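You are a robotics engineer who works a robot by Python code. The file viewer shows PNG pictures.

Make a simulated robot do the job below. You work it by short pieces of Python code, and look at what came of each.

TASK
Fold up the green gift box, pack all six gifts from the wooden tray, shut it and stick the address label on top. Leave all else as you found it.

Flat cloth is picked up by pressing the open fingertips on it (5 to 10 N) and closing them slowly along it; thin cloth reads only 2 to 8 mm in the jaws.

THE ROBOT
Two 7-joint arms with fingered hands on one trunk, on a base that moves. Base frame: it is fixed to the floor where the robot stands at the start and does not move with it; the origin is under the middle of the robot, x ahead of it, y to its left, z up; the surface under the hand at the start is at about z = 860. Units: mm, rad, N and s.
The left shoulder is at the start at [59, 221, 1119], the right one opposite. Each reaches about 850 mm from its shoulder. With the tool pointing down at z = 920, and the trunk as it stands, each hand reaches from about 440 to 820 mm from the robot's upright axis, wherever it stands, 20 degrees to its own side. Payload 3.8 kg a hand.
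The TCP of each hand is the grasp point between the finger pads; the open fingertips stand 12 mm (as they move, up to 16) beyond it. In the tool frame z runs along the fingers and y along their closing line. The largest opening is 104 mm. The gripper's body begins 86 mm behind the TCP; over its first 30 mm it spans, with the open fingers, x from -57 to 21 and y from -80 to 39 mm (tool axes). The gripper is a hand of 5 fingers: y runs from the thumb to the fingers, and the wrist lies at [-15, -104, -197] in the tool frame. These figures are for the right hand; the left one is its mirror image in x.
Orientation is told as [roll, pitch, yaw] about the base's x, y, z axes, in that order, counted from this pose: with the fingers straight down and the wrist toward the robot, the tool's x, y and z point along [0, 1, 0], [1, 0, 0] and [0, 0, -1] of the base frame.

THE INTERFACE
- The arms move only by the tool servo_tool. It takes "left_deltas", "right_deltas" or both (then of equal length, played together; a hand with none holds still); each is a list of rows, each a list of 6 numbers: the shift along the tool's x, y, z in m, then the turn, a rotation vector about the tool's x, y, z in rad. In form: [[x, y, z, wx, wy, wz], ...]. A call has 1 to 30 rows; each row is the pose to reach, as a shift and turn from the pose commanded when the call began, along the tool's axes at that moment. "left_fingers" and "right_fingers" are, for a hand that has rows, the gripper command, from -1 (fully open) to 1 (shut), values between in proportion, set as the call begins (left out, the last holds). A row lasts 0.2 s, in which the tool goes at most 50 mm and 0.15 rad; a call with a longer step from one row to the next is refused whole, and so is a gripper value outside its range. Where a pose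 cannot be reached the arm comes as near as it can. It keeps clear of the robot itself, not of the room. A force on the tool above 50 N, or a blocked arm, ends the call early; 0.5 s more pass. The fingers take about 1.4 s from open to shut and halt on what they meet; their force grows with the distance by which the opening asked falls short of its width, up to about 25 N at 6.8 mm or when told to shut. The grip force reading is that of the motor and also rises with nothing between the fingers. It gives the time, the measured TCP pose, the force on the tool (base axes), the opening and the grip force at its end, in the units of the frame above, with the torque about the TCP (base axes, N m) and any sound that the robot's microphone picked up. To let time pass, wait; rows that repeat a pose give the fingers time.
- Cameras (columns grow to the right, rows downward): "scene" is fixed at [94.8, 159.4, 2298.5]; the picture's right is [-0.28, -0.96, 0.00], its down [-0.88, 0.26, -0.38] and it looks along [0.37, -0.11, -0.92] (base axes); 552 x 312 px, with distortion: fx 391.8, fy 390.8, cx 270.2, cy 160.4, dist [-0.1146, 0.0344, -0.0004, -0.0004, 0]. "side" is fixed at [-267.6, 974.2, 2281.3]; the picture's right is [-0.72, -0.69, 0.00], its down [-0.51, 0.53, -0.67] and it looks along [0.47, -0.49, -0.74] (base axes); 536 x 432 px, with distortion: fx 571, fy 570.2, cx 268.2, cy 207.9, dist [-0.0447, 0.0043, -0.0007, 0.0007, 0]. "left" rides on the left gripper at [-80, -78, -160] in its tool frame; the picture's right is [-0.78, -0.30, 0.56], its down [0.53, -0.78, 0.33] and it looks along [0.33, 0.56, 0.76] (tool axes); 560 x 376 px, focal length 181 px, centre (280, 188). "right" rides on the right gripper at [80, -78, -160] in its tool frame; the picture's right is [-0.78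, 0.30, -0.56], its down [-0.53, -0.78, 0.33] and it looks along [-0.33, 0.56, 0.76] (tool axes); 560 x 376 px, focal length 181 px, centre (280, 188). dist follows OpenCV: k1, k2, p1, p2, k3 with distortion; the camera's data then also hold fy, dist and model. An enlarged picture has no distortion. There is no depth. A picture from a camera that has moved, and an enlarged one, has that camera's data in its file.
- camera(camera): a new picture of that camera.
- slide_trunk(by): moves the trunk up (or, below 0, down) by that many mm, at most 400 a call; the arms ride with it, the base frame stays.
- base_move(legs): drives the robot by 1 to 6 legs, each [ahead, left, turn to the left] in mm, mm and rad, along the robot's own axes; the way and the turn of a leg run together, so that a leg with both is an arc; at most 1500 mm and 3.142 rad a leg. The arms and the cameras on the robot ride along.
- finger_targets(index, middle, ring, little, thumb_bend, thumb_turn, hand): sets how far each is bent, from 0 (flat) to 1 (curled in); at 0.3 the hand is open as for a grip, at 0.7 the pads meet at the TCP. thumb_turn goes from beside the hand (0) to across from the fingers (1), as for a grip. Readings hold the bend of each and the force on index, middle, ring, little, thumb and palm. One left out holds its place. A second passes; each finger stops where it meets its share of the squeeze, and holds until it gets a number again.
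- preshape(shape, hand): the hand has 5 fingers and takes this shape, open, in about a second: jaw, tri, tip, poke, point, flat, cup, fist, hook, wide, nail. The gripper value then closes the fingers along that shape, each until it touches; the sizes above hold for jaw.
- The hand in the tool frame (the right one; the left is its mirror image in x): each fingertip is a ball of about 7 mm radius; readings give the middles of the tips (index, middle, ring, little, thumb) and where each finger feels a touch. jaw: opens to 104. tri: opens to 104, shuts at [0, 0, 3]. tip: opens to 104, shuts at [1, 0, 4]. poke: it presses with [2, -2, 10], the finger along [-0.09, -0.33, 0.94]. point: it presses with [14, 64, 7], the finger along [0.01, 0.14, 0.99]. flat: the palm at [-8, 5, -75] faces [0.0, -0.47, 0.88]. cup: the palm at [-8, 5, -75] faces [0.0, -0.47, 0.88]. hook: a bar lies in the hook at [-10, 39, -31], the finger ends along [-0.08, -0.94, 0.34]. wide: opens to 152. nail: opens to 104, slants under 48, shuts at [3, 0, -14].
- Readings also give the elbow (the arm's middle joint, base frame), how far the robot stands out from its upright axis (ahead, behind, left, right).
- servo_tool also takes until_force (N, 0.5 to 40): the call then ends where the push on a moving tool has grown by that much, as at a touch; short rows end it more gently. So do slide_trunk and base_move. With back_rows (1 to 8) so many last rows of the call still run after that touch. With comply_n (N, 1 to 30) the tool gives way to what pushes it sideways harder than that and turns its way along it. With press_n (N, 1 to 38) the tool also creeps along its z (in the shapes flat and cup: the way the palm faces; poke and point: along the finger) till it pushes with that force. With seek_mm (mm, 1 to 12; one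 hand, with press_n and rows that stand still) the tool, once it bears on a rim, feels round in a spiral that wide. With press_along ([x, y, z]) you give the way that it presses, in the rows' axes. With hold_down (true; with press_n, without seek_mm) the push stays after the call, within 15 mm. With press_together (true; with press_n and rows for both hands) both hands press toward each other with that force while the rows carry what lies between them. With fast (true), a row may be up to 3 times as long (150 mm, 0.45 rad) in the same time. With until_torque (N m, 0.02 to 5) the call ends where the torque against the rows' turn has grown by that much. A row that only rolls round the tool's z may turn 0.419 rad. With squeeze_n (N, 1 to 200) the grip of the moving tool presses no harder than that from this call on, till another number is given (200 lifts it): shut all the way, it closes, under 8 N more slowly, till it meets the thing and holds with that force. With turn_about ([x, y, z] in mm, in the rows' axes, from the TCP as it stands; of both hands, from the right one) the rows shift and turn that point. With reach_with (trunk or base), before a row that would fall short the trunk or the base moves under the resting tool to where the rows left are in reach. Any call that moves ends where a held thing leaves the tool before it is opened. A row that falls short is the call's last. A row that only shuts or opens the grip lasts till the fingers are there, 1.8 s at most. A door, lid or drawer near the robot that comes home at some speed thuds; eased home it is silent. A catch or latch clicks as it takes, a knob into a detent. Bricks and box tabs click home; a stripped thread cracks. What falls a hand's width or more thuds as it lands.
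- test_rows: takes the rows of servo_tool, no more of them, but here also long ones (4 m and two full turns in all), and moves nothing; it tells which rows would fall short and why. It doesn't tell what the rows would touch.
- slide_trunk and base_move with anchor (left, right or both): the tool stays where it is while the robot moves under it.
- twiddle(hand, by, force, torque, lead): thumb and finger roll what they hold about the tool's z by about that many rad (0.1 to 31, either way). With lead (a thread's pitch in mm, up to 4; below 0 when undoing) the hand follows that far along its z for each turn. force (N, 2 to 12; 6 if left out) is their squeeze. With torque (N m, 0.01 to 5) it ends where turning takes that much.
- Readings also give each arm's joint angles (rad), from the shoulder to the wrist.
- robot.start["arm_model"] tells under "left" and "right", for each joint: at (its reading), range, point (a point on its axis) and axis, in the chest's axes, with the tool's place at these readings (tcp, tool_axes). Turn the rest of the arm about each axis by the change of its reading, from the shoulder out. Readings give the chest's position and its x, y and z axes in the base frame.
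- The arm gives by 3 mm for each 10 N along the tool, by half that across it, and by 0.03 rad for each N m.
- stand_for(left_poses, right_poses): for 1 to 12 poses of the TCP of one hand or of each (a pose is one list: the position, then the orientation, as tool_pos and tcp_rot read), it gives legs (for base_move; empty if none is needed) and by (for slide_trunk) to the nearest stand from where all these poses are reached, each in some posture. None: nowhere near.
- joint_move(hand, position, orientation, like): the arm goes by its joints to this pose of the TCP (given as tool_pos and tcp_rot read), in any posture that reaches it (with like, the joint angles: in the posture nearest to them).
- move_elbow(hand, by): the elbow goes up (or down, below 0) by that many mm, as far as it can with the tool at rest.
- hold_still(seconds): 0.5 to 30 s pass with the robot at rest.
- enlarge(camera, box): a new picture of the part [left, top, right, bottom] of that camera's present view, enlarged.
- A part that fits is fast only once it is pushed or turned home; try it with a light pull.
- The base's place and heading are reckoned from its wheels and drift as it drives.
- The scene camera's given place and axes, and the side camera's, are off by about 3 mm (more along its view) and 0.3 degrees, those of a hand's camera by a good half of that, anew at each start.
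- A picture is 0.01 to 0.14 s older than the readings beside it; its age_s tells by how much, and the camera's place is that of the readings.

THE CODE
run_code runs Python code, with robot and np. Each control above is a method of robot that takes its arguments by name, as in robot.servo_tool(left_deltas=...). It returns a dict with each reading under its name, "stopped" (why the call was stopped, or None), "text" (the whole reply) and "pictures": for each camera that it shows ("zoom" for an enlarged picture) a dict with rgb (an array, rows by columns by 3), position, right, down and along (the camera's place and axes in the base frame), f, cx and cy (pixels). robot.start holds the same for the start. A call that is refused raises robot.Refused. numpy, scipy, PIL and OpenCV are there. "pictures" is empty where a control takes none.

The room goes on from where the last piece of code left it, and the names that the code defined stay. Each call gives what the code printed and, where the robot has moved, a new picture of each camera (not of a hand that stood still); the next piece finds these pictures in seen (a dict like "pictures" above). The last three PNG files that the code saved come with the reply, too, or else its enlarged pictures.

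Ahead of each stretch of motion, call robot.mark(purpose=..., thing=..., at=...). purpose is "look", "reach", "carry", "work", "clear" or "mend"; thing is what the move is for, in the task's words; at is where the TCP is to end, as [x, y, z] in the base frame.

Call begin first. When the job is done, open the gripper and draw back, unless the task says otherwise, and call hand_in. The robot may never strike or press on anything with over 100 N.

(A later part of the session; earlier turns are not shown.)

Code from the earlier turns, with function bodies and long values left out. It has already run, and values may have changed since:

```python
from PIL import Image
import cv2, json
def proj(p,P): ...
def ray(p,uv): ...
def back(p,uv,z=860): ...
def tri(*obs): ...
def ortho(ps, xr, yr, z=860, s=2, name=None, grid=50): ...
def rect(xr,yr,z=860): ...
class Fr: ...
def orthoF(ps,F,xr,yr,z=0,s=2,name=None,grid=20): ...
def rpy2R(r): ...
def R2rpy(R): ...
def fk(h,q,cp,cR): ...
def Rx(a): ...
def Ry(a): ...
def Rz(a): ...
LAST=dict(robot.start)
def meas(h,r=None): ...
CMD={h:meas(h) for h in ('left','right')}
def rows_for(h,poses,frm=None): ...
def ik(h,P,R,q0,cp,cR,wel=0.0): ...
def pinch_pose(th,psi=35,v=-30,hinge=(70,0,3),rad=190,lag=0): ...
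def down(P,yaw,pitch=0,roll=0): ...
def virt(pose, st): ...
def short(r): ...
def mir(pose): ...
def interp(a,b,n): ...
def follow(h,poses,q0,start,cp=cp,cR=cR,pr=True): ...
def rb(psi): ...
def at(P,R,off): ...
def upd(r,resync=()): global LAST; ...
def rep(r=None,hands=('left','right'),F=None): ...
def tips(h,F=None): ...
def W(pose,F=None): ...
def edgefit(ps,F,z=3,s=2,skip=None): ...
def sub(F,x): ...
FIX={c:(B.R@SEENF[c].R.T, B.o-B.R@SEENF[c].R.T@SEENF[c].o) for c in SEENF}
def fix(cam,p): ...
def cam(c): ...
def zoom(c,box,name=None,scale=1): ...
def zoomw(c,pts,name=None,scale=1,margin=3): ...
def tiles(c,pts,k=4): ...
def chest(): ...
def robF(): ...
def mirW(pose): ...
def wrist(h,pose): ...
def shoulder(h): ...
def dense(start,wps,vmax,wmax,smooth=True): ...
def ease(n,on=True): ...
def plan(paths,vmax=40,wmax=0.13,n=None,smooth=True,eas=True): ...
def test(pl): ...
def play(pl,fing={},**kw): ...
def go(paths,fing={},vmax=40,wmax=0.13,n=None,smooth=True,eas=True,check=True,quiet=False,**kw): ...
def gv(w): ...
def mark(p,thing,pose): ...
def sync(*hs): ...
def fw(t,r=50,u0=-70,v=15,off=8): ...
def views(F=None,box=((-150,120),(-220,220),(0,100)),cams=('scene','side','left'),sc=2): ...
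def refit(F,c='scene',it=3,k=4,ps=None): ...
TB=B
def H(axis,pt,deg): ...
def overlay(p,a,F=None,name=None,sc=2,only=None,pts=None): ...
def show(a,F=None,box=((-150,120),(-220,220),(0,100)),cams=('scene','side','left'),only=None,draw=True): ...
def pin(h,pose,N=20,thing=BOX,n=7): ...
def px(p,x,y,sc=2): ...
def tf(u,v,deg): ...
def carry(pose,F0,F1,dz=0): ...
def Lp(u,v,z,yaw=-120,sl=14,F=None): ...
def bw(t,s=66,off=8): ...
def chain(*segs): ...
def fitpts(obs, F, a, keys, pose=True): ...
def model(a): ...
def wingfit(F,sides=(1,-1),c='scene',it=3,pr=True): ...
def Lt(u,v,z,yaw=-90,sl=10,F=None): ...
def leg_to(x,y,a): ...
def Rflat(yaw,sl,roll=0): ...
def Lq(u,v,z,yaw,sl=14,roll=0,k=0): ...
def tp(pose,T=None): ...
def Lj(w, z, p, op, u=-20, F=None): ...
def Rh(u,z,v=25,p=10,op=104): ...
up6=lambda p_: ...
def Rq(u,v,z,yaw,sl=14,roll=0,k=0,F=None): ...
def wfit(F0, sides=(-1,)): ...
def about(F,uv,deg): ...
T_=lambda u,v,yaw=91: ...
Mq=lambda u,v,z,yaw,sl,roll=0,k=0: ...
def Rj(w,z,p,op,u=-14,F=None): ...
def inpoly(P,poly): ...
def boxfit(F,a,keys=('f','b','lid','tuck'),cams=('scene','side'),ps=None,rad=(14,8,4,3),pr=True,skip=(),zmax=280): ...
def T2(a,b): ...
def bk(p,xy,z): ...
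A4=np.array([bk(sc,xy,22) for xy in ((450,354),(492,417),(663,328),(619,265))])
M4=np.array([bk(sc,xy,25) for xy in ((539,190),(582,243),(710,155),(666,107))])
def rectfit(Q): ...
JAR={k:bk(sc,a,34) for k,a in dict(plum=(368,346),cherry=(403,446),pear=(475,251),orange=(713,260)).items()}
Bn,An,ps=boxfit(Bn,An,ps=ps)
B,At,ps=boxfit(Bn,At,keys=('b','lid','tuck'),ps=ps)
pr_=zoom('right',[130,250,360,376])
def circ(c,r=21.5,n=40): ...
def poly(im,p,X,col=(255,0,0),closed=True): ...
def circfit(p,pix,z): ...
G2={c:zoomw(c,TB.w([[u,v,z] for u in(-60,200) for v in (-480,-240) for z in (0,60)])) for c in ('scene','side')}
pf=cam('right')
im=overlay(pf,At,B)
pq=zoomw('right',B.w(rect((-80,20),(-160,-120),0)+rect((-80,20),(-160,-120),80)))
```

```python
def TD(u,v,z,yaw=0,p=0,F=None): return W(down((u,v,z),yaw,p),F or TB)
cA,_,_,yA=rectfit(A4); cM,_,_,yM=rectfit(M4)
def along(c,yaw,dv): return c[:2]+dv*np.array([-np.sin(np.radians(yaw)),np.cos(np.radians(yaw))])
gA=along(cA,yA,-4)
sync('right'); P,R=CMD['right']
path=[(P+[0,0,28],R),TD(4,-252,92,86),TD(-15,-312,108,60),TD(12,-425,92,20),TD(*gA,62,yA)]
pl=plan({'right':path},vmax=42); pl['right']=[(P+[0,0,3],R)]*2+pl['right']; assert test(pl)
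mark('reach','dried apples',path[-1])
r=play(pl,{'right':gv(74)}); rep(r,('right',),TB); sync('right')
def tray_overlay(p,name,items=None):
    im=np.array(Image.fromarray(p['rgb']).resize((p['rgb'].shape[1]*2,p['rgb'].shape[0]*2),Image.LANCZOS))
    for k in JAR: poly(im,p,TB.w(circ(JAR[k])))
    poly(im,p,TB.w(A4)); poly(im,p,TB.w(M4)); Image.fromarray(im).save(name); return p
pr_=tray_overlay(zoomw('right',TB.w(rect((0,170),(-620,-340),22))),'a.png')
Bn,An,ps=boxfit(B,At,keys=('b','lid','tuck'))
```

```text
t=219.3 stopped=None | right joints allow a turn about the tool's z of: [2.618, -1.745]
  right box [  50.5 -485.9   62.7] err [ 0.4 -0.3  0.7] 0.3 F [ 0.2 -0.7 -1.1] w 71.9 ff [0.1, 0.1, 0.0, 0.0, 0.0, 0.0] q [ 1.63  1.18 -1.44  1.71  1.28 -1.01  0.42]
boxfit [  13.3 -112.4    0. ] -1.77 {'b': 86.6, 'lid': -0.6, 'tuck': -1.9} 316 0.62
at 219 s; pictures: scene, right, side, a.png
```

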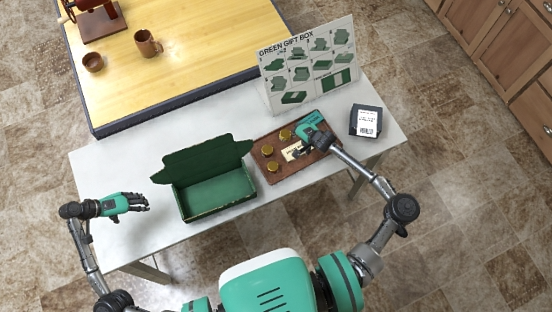

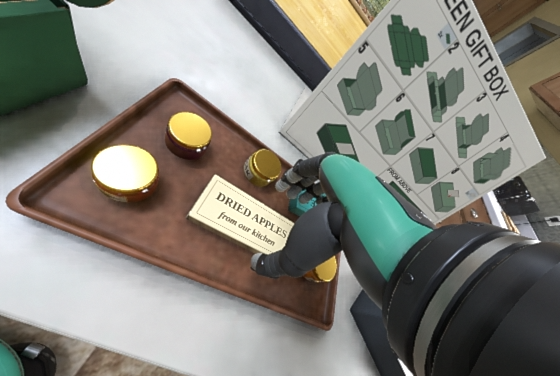

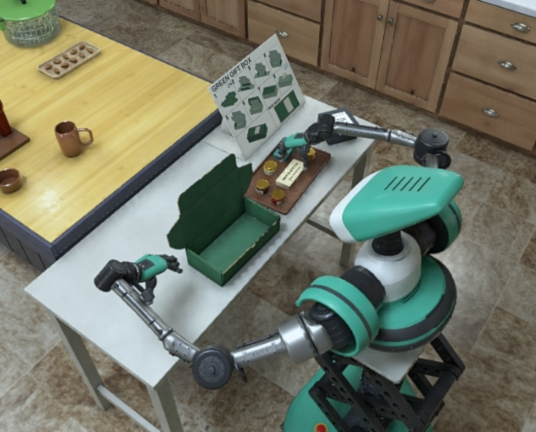

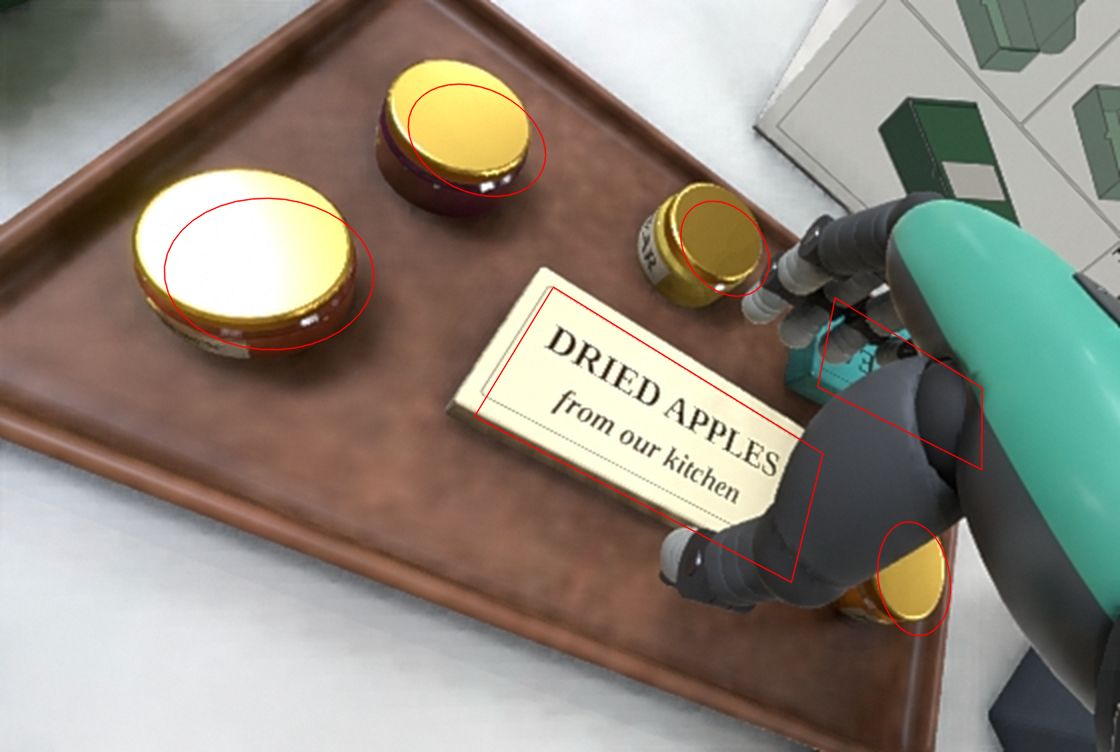

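```python
ch=[(245,170),(320,196),(354,255),(325,300),(250,320),(170,303),(134,245),(165,192)]
pu=[(447,60),(505,85),(529,130),(512,165),(470,176),(415,158),(386,112),(402,76)]
pe=[(703,183),(745,203),(762,245),(748,277),(720,286),(682,268),(664,228),(675,194)]
for z in (30,33,36,39):
    print(z,circfit(pr_,ch,z),circfit(pr_,pu,z),circfit(pr_,pe,z),[bk(pr_,xy,z-12).round(1)[:2] for xy in ((543,267),(453,400))])
print(JAR,A4[:2])
pq=zoomw('right',B.w(rect((-80,80),(-160,-100),0)+rect((-80,80),(-160,-100),80))); overlay(pq,An,Bn,'a.png')
pq2=zoomw('left',B.w(rect((-80,80),(-150,150),0)+rect((-80,80),(-150,150),80))); overlay(pq2,An,Bn,'b.png');
```

```text
30 (array([  22. , -346.7]), np.float64(22.2)) (array([  96.4, -354.8]), np.float64(22.6)) (array([ 131.1, -450.9]), np.float64(24.2)) [array([  75.5, -406.5]), array([  19.4, -411.9])]
33 (array([  21.1, -347.7]), np.float64(21.9)) (array([  94.4, -355.7]), np.float64(22.3)) (array([ 128.5, -450.3]), np.float64(23.8)) [array([  73.9, -406.6]), array([  18.6, -411.9])]
36 (array([  20.2, -348.8]), np.float64(21.5)) (array([  92.3, -356.6]), np.float64(21.9)) (array([ 125.9, -449.7]), np.float64(23.5)) [array([  72.3, -406.7]), array([  17.8, -411.9])]
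39 (array([  19.3, -349.8]), np.float64(21.2)) (array([  90.3, -357.5]), np.float64(21.6)) (array([ 123.3, -449.1]), np.float64(23.1)) [array([  70.6, -406.8]), array([  17. , -411.9])]
{'plum': array([  91.59001286, -364.9368888 ,   34.        ]), 'cherry': array([  18.43726906, -356.94702688,   34.        ]), 'pear': array([ 125.67552462, -457.50739228,   34.        ]), 'orange': array([  55.51092117, -598.23310116,   34.        ])} [[  69.38757863 -413.76092165   22.        ]
 [  17.69797544 -419.93847938   22.        ]]
at 219 s; pictures: a.png, b.png
```

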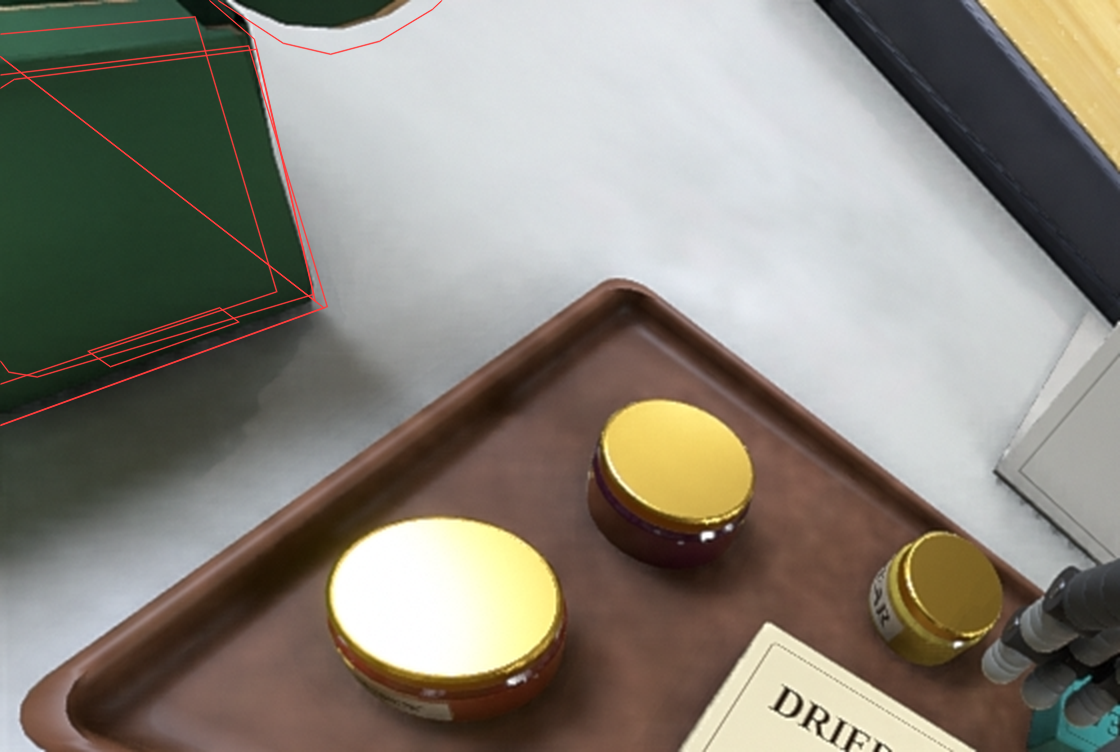

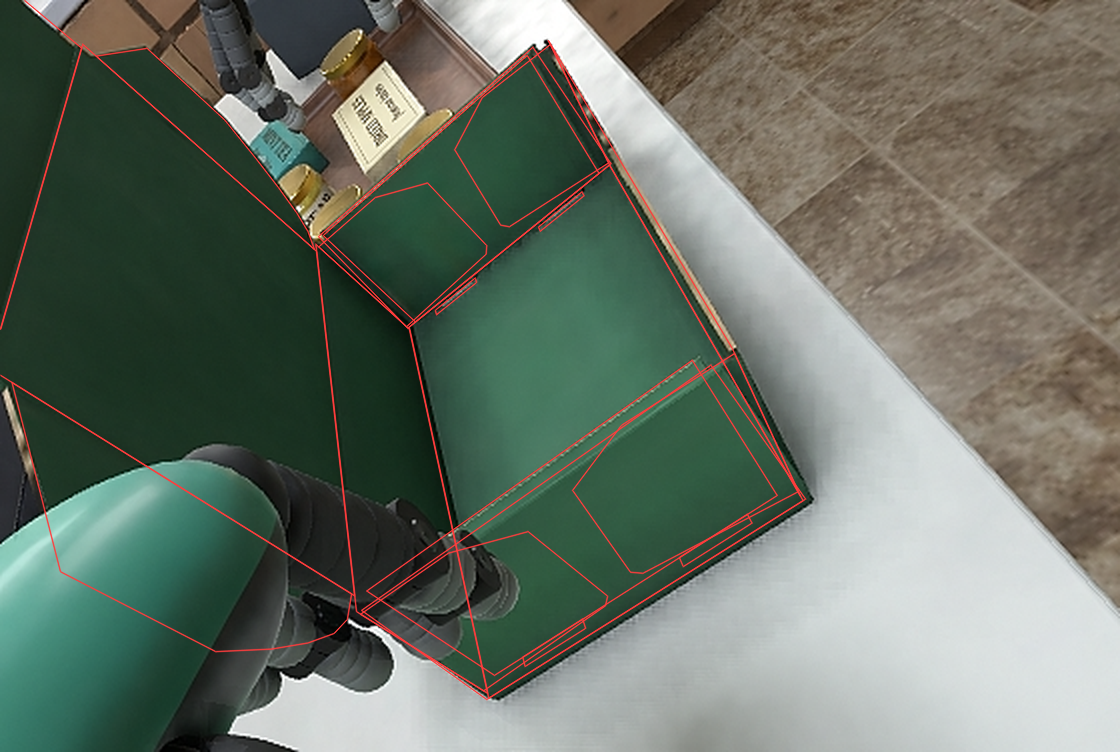

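```python
OFF=np.array([1.0,8.0,1.5])
Bc=Bn; At=An; B=sub(Bc,(0,3,0)); B2=B
gA=along(cA+OFF,yA,-14)
g=TD(*gA,21.5,yA)
mark('reach','dried apples',g)
r=go({'right':[g]},{'right':gv(66)},vmax=16,quiet=True); rep(r,('right',),TB)
pz=zoomw('right',TB.w(rect((0,140),(-560,-400),22)),'a.png',2)
print(tips('right',TB).round(0).tolist())
```

```text
t=220.4 stopped=None | right joints allow a turn about the tool's z of: [2.793, -1.745]
  right box [  51.6 -487.7   18.9] err [-0.4 -0.1 -2.6] 0.4 F [-0.3 -0.2 -0.5] w 65.8 ff [0.0, 0.0, 0.0, 0.1, 0.0, 0.0] q [ 1.55  1.18 -1.46  1.7   1.22 -0.91  0.45]
[[91.0, -478.0, 16.0], [92.0, -495.0, 16.0], [95.0, -511.0, 18.0], [97.0, -525.0, 31.0], [11.0, -491.0, 16.0]]
at 220 s; pictures: scene, right, side, a.png
```

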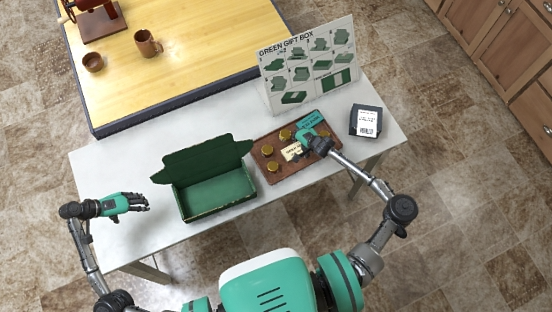

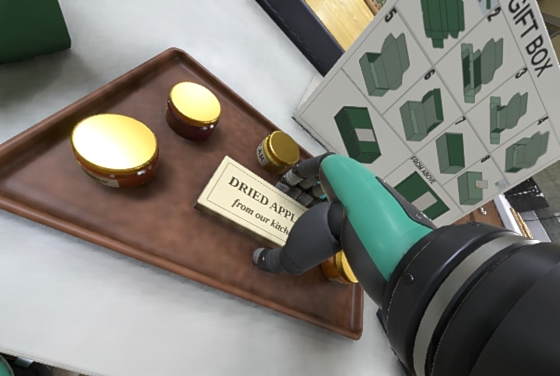

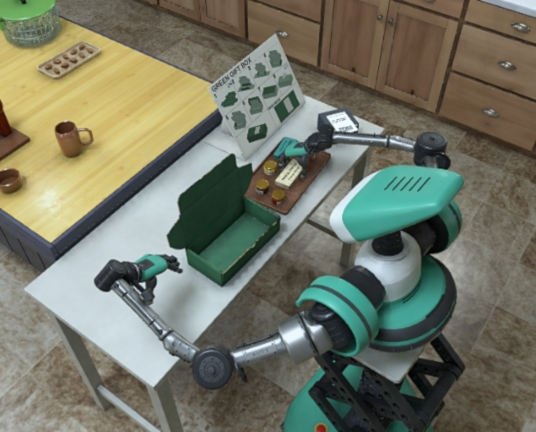

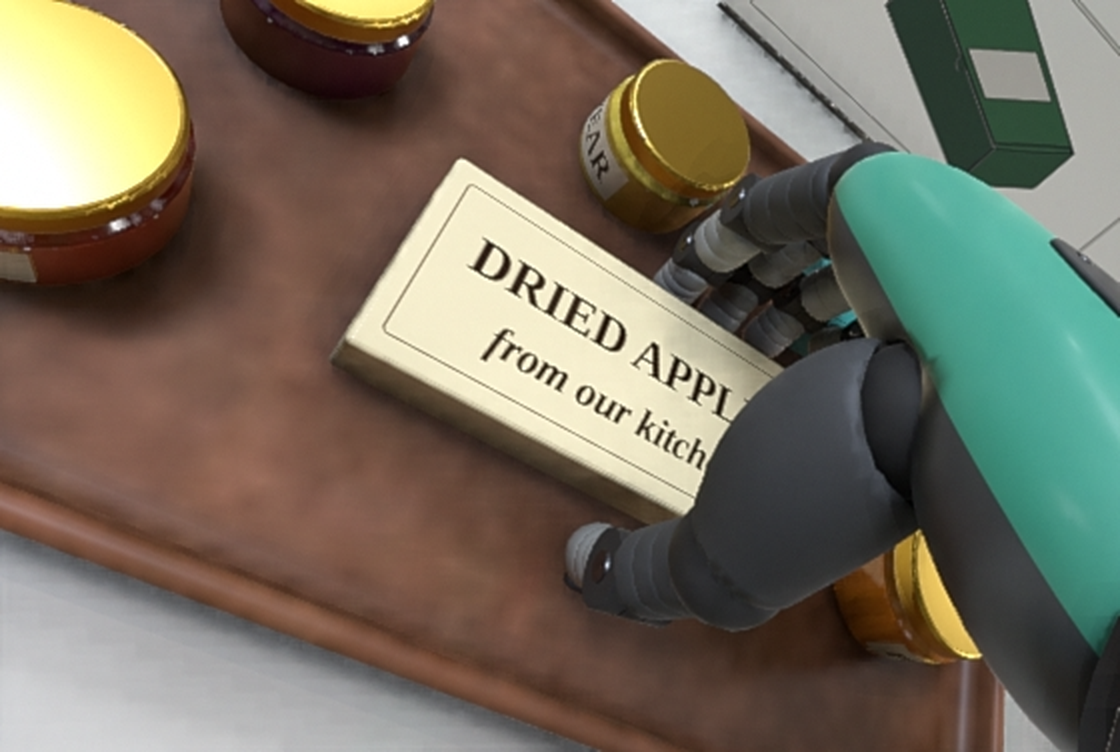

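```python
def close(h='right',N=8,n=1):
    r=upd(robot.servo_tool(**{h+'_deltas':[[0,0,0,0,0,0]]*n,h+'_fingers':1},squeeze_n=N)); 
    print('w',LAST[h+'_grip_width'],'gf',LAST[h+'_grip_force'],LAST[h+'_finger forces'],'F',LAST[h+'_ft_force'],r['stopped']); return r
r=close(N=8)
assert 45<LAST['right_grip_width']<58
Pg,Rg=meas('right')
hov=TD(2,43.5,62,0,0,B)
path=[TD(*gA,62,yA),TD(20,-420,108,3),TD(-8,-160,116,0,0,B),TD(-2,15,104,0,0,B),hov]
pl=plan({'right':path},vmax=42); assert test(pl)
mark('carry','dried apples',hov)
r=play(pl); rep(r,('right',))
pz=zoomw('right',B.w(rect((-70,70),(-20,140),10)+rect((-70,70),(-20,140),75))); overlay(pz,At,B,'a.png')
pz2=zoomw('scene',B.w(rect((-70,70),(-40,140),10)+rect((-70,70),(-40,140),75))); overlay(pz2,At,Bc,'b.png');
```

```text
w 48.9 gf 8.0 [4.0, 2.1, 1.3, 0.1, 7.3, 0.0] F [0.4, -0.2, 0.1] None
t=225.1 stopped=None | right joints allow a turn about the tool's z of: [1.222, -2.269]
  right box [ 2.9 42.8 64.3] err [ 0.9 -0.7  2.3] 0.4 F [-0.2  0.2  0.4] w 48.1 ff [3.7, 2.0, 1.3, 0.2, 7.4, 0.1] q [ 1.74  0.15 -1.56  1.57  0.93 -1.46  1.42]
at 225 s; pictures: scene, right, side, a.png, b.png
```

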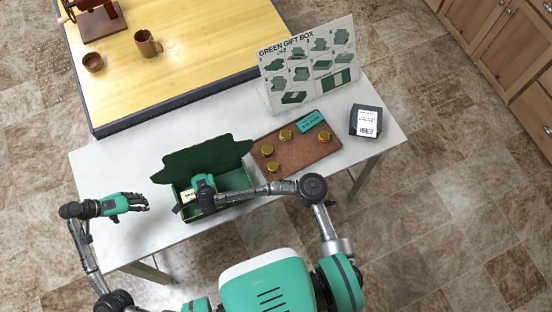

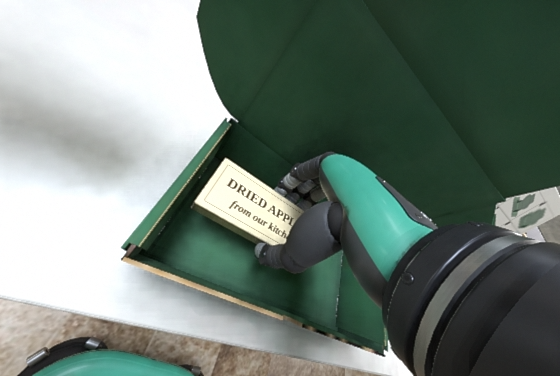

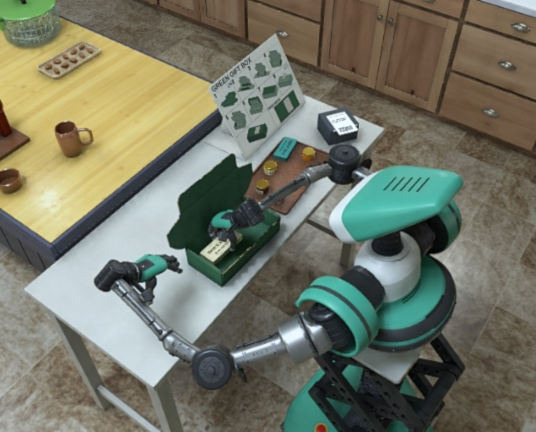

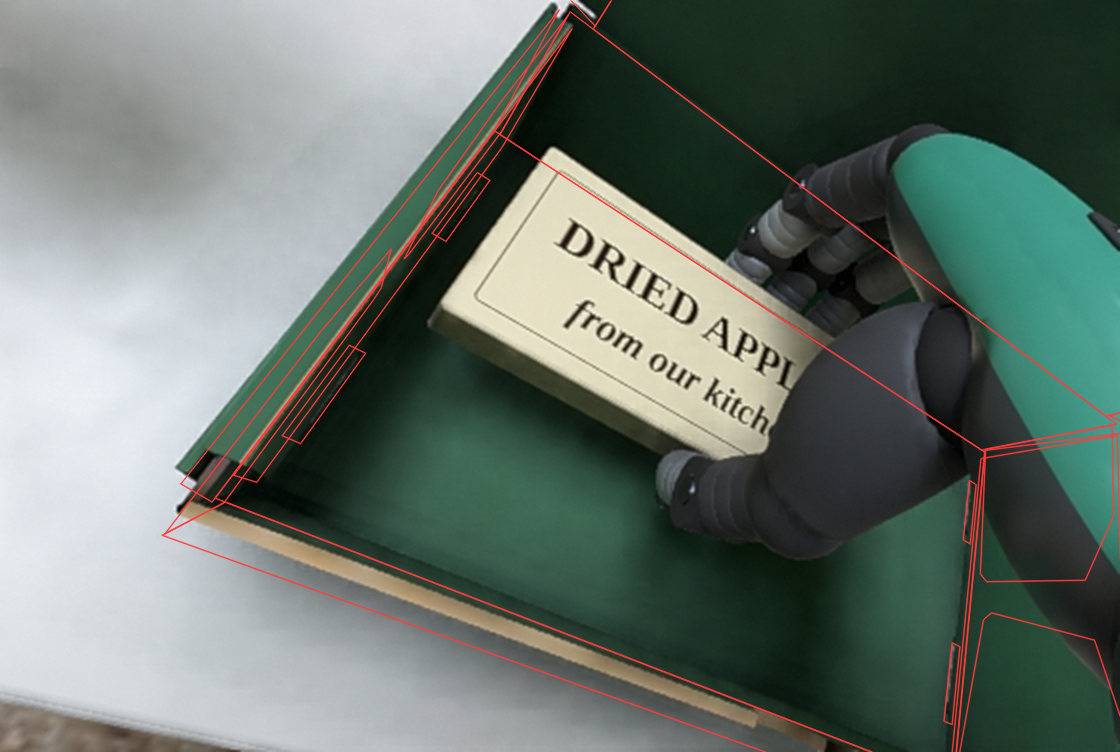

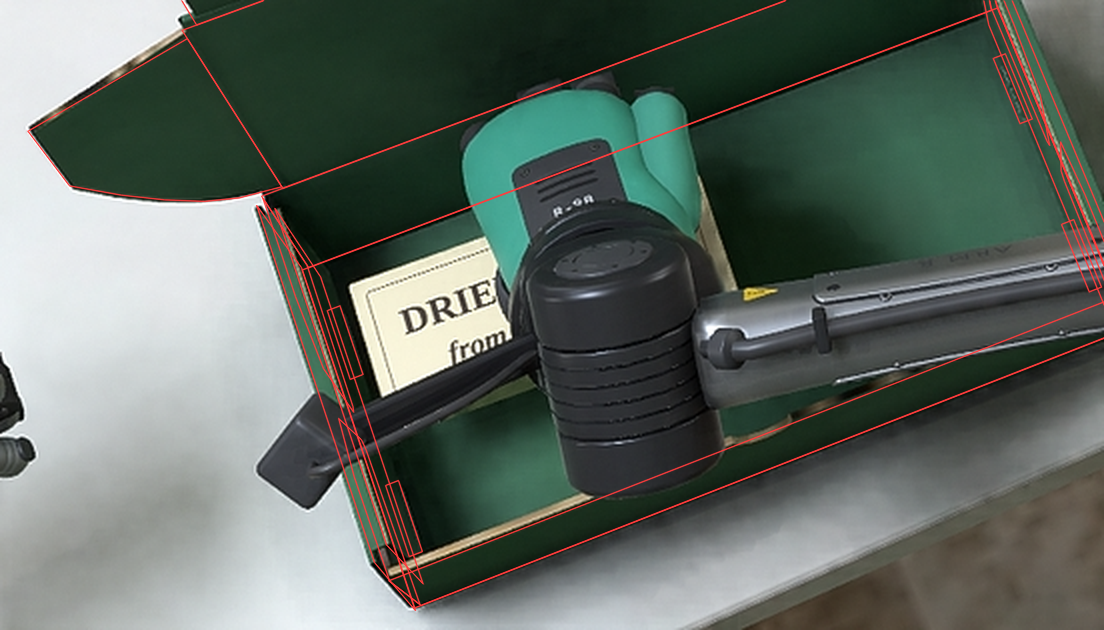

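```python
P,R=meas('right'); zt=P[2]-860+(23.5-(Pg[2]-860))
def bb(p,xy,z,F=None): return (F or B).l(back(p,np.array(xy)/2,860+z)).round(1)
print(zt,[bb(pz,xy,zt) for xy in ((552,148),(438,305))],'wall inner top',[bb(pz,xy,78) for xy in ((572,25),(236,462))],'outer top',[bb(pz,xy,76) for xy in ((552,3),(176,467))],'front top',[bb(pz,xy,73.5) for xy in ((186,508),(755,720))])
print('scene',[bb(pz2,xy,zt,Bc) for xy in ((350,284),)])
print('tool',[(R.T@(B.w(bb(pz,xy,zt))-P)).round(1) for xy in ((552,148),(438,305))])
```

```text
68.39999999999998 [array([ 33.3, 120.8,  68.4]), array([-20.6, 122.4,  68.4])] wall inner top [array([ 66.1, 135. ,  78. ]), array([-65.1, 135.4,  78. ])] outer top [array([ 70.3, 143. ,  76. ]), array([-69. , 142.5,  76. ])] front top [array([-73.9, 137.6,  73.5]), array([-73.5,  12.3,  73.5])]
scene [array([ 32.2, 118.8,  68.4])]
tool [array([78.1, 30.2, -3.7]), array([ 79.5, -23.7,  -3.6])]
at 225 s; pictures: none, as the robot has not moved
```

```python
At['f']=87
put=TD(2,45,15.8,1.5,0,B)
mark('carry','dried apples',put)
r=go({'right':[put]},vmax=18)
def hold(h,val,n=2,**kw): return upd(robot.servo_tool(**{h+'_deltas':[[0,0,0,0,0,0]]*n,h+'_fingers':float(val)},**kw))
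r=hold('right',gv(60),2); print(LAST['right_grip_width'],LAST['right_finger forces'],LAST['right_ft_force'])
r=go({'right':[TD(1,47,44,1,0,B)]},vmax=20,quiet=True)
pz=zoomw('right',B.w(rect((-70,70),(-20,140),10)+rect((-70,70),(-20,140),75))); overlay(pz,At,B,'a.png');
rep(r,('right',))
```

```text
t=226.0 stopped=None | right joints allow a turn about the tool's z of: [1.222, -2.269]
  right box [ 2.5 45.6 17.5] err [0.5 0.6 1.7] 0.4 F [ 0.6 -0.9 -0.8] w 48.1 ff [3.8, 2.1, 1.4, 0.0, 7.3, 0.1] q [ 1.67  0.14 -1.63  1.56  0.86 -1.39  1.44]
60.9 [0.0, 0.1, 0.1, 0.1, 0.0, 0.1] [-0.4, -0.3, -0.2]
t=228.2 stopped=None | right joints allow a turn about the tool's z of: [1.222, -2.269]
  right box [-0.1 47.5 44.9] err [-1.1  0.5  0.9] 0.3 F [-0.1 -0.4 -0.5] w 61.0 ff [0.0, 0.1, 0.0, 0.0, 0.1, 0.1] q [ 1.7   0.14 -1.58  1.57  0.9  -1.43  1.42]
at 228 s; pictures: scene, right, side, a.png
```

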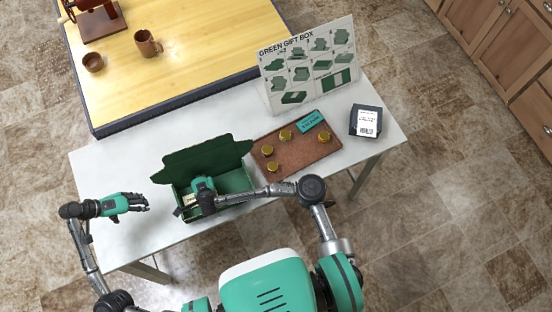

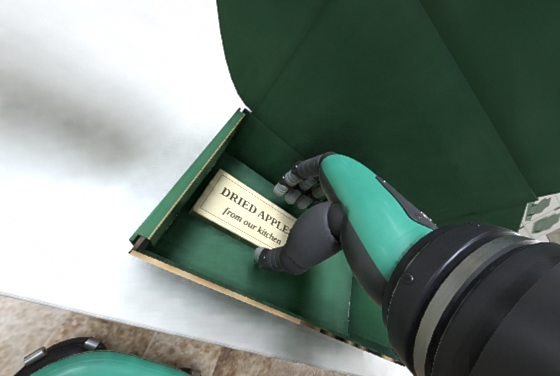

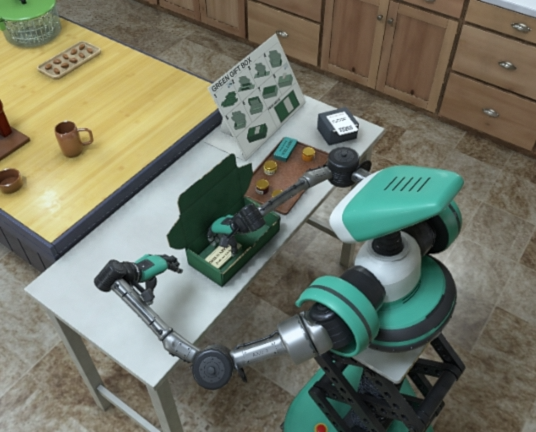

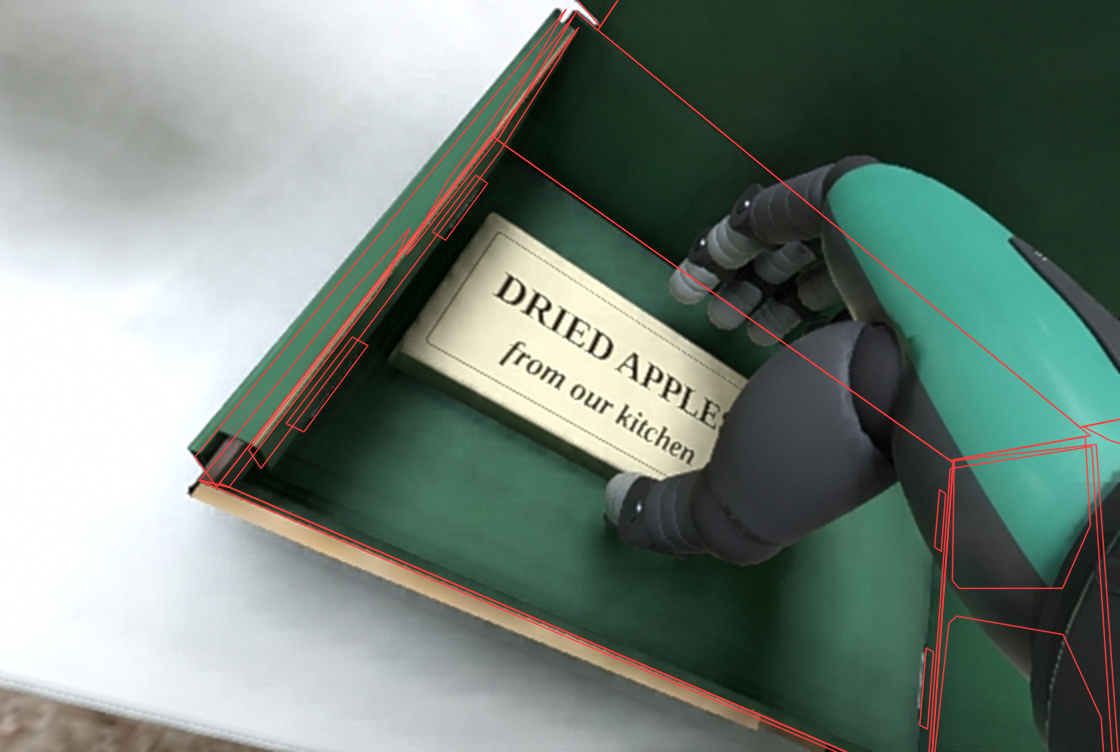

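```python
c1,c2=bb(pz,(492,213),20),bb(pz,(400,345),20); print(c1,c2,bb(pz,(745,378),20))
fe=c2[0]; vc=(c1[1]+c2[1])/2-65.2
a=[TD(-14,vc+2,46,0,0,B),TD(-33,vc+9,41,0,0,B),TD(fe-18,vc+10,30,0,0,B),TD(fe-17,vc+10,20,0,0,B)]
b=[TD(-8,vc+10,19,0,0,B)]
pl=chain(({'right':a},dict(vmax=14)),({'right':b},dict(vmax=11)))
assert test(pl)
mark('work','dried apples',b[-1])
r=play(pl,{'right':gv(1)}); rep(r,('right',))
Bc,An,ps=boxfit(Bc,At,keys=('b','lid','tuck'))
pz=zoomw('right',B.w(rect((-70,70),(-20,140),10)+rect((-70,70),(-20,140),75))); overlay(pz,At,B,'a.png');
```

```text
[ 31.1 124.3  20. ] [-22.4 124.1  20. ] [32.  10.1 20. ]
t=230.5 stopped=None | right joints allow a turn about the tool's z of: [1.047, -2.269]
  right box [-10.2  72.5  31.8] err [-2.2  3.5 12.8] 0.7 F [-5.8 -0.7 22.5] w 5.0 ff [4.0, 6.4, 0.0, 0.0, 12.9, 0.0] q [ 1.67  0.07 -1.6   1.52  0.87 -1.44  1.47]
boxfit [   6.5 -111.1    0. ] -0.59 {'b': 85.7, 'lid': 0.5, 'tuck': -2.2} 317 0.65
at 230 s; pictures: scene, right, side, a.png
```

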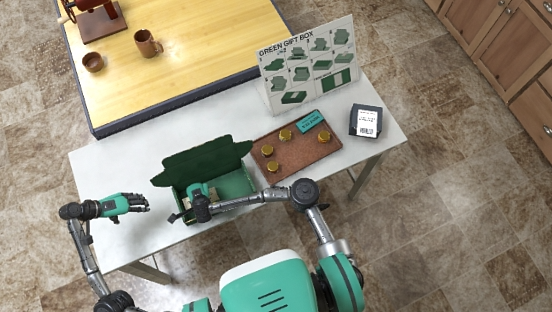

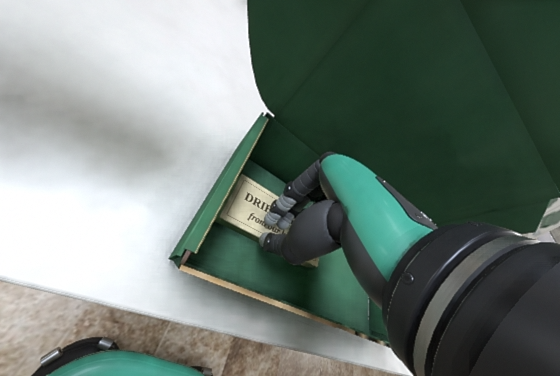

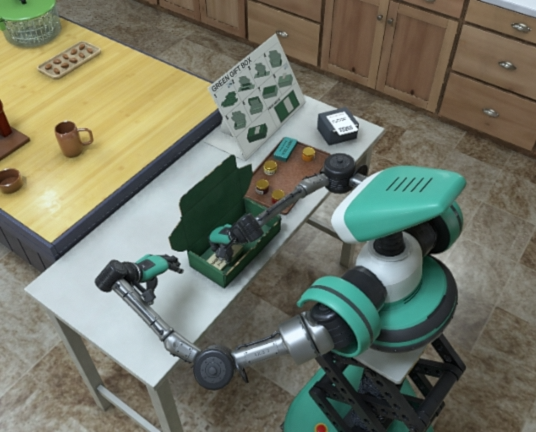

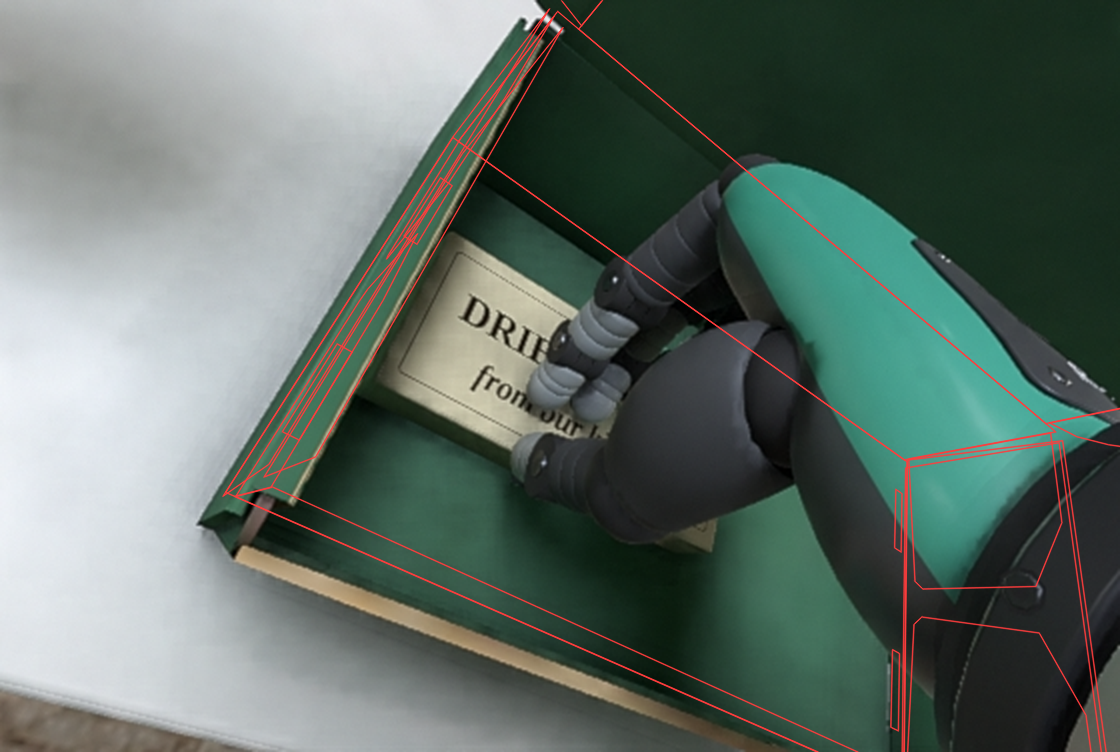

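```python
B=sub(Bc,(0,3.5,0)); B2=B; At=dict(An,f=85)
def Th(u,v,z,p,w,yaw=0): return W(at((u,v,z),down((0,0,0),yaw,p)[1],(0,-(w/2+7.5),3.5)),B)
P,R=meas('right'); print(B.l(P),tips('right').round(0).tolist())
up=Th(-22,62,33,10,28)
mark('mend','dried apples',up)
r=go({'right':[(P+[0,0,3],R),up]},{'right':gv(28)},vmax=12,squeeze_n=12); print(tips('right').round(0).tolist())
Bc,An,ps=boxfit(Bc,At,keys=('b','lid','tuck')); B=sub(Bc,(0,3.5,0))
pz=zoomw('right',B.w(rect((-70,70),(-20,140),10)+rect((-70,70),(-20,140),75))); overlay(pz,At,B,'a.png');
pz2=zoomw('side',B.w(rect((-70,70),(-40,140),10)+rect((-70,70),(-40,140),105))); overlay(pz2,At,Bc,'b.png');
```

```text
[-1.87495255 70.98483171 31.8       ] [[-4.0, 77.0, 31.0], [-2.0, 59.0, 29.0], [1.0, 43.0, 30.0], [4.0, 27.0, 43.0], [-25.0, 72.0, 28.0]]
t=231.6 stopped=None | right joints allow a turn about the tool's z of: [1.396, -2.793]
  right box [-0.5 61.4 42. ] err [ 1.  -0.6  1.8] 0.5 F [ 0.8 -0.7  0.9] w 29.9 ff [0.0, 0.0, 0.0, 0.0, 0.0, 0.0] q [ 1.72  0.12 -1.66  1.68  0.72 -1.45  1.6 ]
[[22.0, 68.0, 42.0], [20.0, 51.0, 41.0], [21.0, 33.0, 45.0], [20.0, 18.0, 58.0], [-21.0, 62.0, 35.0]]
boxfit [  16.5 -111.     0. ] -0.9 {'b': 90.1, 'lid': -4.0, 'tuck': -2.0} 301 0.76
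at 232 s; pictures: scene, right, side, a.png, b.png
```

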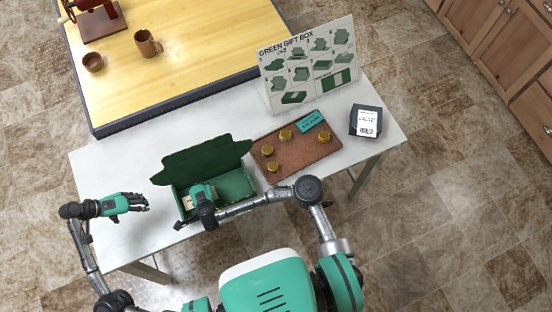

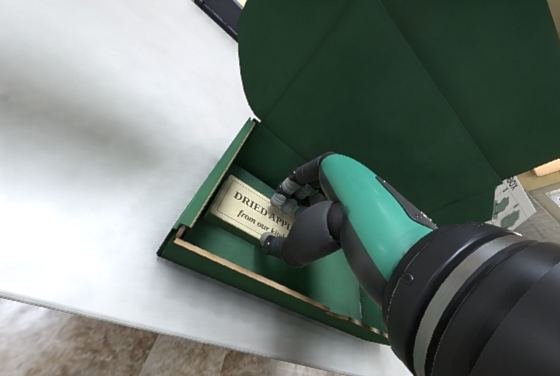

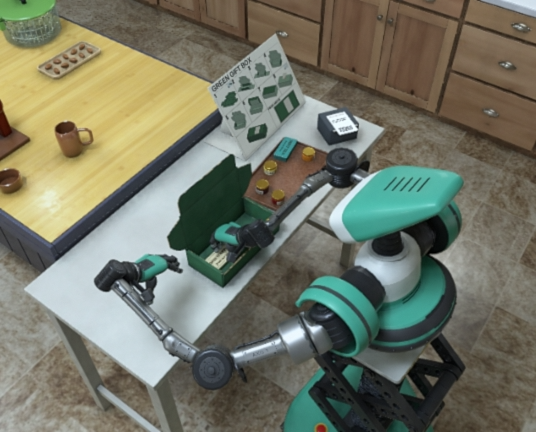

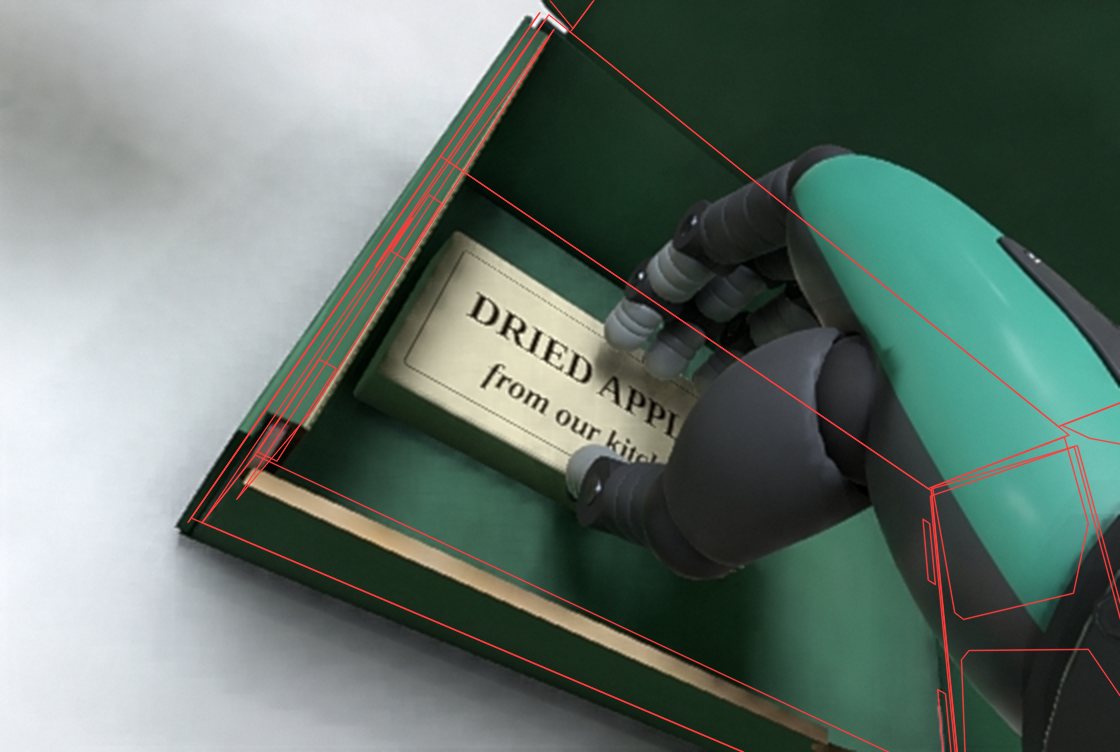

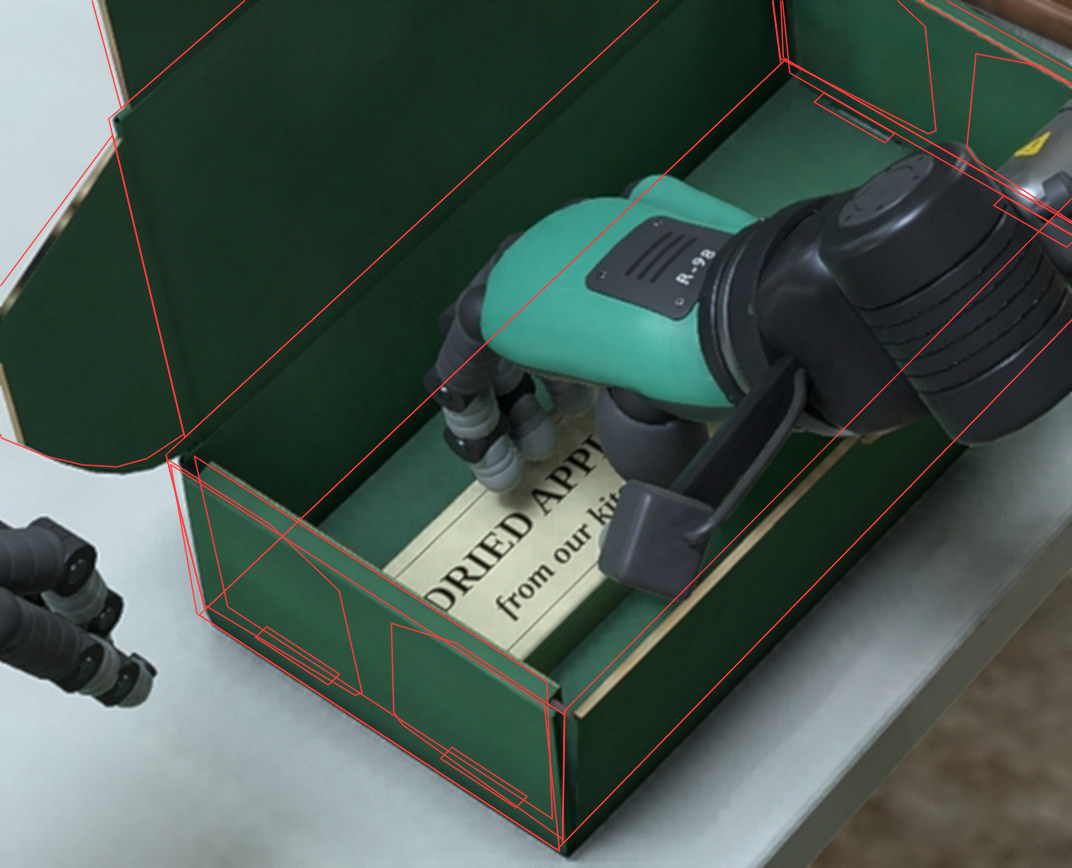

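```python
At.update(b=86.3,lid=0,tuck=-2.1,f=83)
Bc,An,ps=boxfit(sub(Bc,(-4,0,0)),At,keys=('lid',),ps=ps); B=sub(Bc,(0,4,0)); B2=B
overlay(pz,At,B,'a.png')
c1,c2,c3=bb(pz,(456,232),20),bb(pz,(380,368),20),bb(pz,(566,462),20); print(c1,c2,c3,tips('right').round(0).tolist())
print('front top',[bb(pz,xy,73.3) for xy in ((248,475),(826,738))],'corner',bb(pz,(180,530),2),'inner top',bb(pz,(308,425),78))
```

```text
boxfit [  12.1 -111.1    0. ] -0.88 {'lid': -0.1} 306 0.74
[ 33.  123.6  20. ] [-20.4 122.8  20. ] [-18.3  63.7  20. ] [[16.0, 67.0, 42.0], [15.0, 50.0, 41.0], [15.0, 33.0, 45.0], [14.0, 17.0, 58.0], [-27.0, 61.0, 35.0]]
front top [array([-74.7, 136.9,  73.3]), array([-74.5,  12. ,  73.3])] corner [-68.4 140.7   2. ] inner top [-66.  133.8  78. ]
at 232 s; pictures: a.png
```

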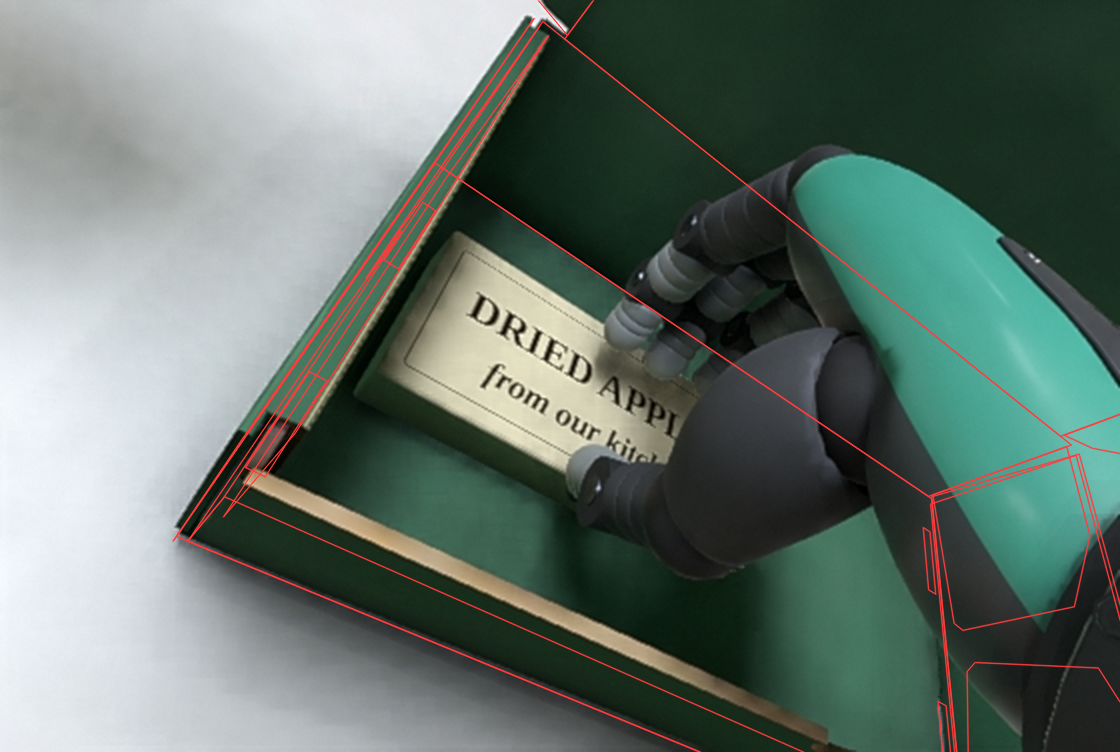

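```python
B=sub(B,(2,0,0)); B2=B; sync('right')
a=[Th(-30.5,58,17,16,29)]
b=[Th(4,58,16.5,19,29)]
pl=chain(({'right':a},dict(vmax=10)),({'right':b},dict(vmax=11)))
assert test(pl)
mark('work','dried apples',b[-1])
r=play(pl); rep(r,('right',)); print(tips('right').round(0).tolist())
Bc,An,ps=boxfit(Bc,At,keys=('lid',)); B=sub(Bc,(2,4,0))
pz=zoomw('right',B.w(rect((-70,70),(-20,140),10)+rect((-70,70),(-20,140),75))); overlay(pz,At,B,'a.png');
```

```text
t=233.5 stopped=None | right joints allow a turn about the tool's z of: [1.396, -1.222]
  right box [23.  59.  27.3] err [-0.7  1.   0.3] 0.6 F [-2.9 -0.3  3.5] w 27.8 ff [0.0, 3.1, 0.0, 0.0, 1.5, 0.0] q [ 1.7   0.1  -1.76  1.63  0.52 -1.4   1.68]
[[44.0, 65.0, 31.0], [44.0, 47.0, 30.0], [43.0, 31.0, 35.0], [40.0, 16.0, 47.0], [3.0, 59.0, 16.0]]
boxfit [  22.9 -110.1    0. ] -3.08 {'lid': -0.3} 302 0.64
at 233 s; pictures: scene, right, side, a.png
```

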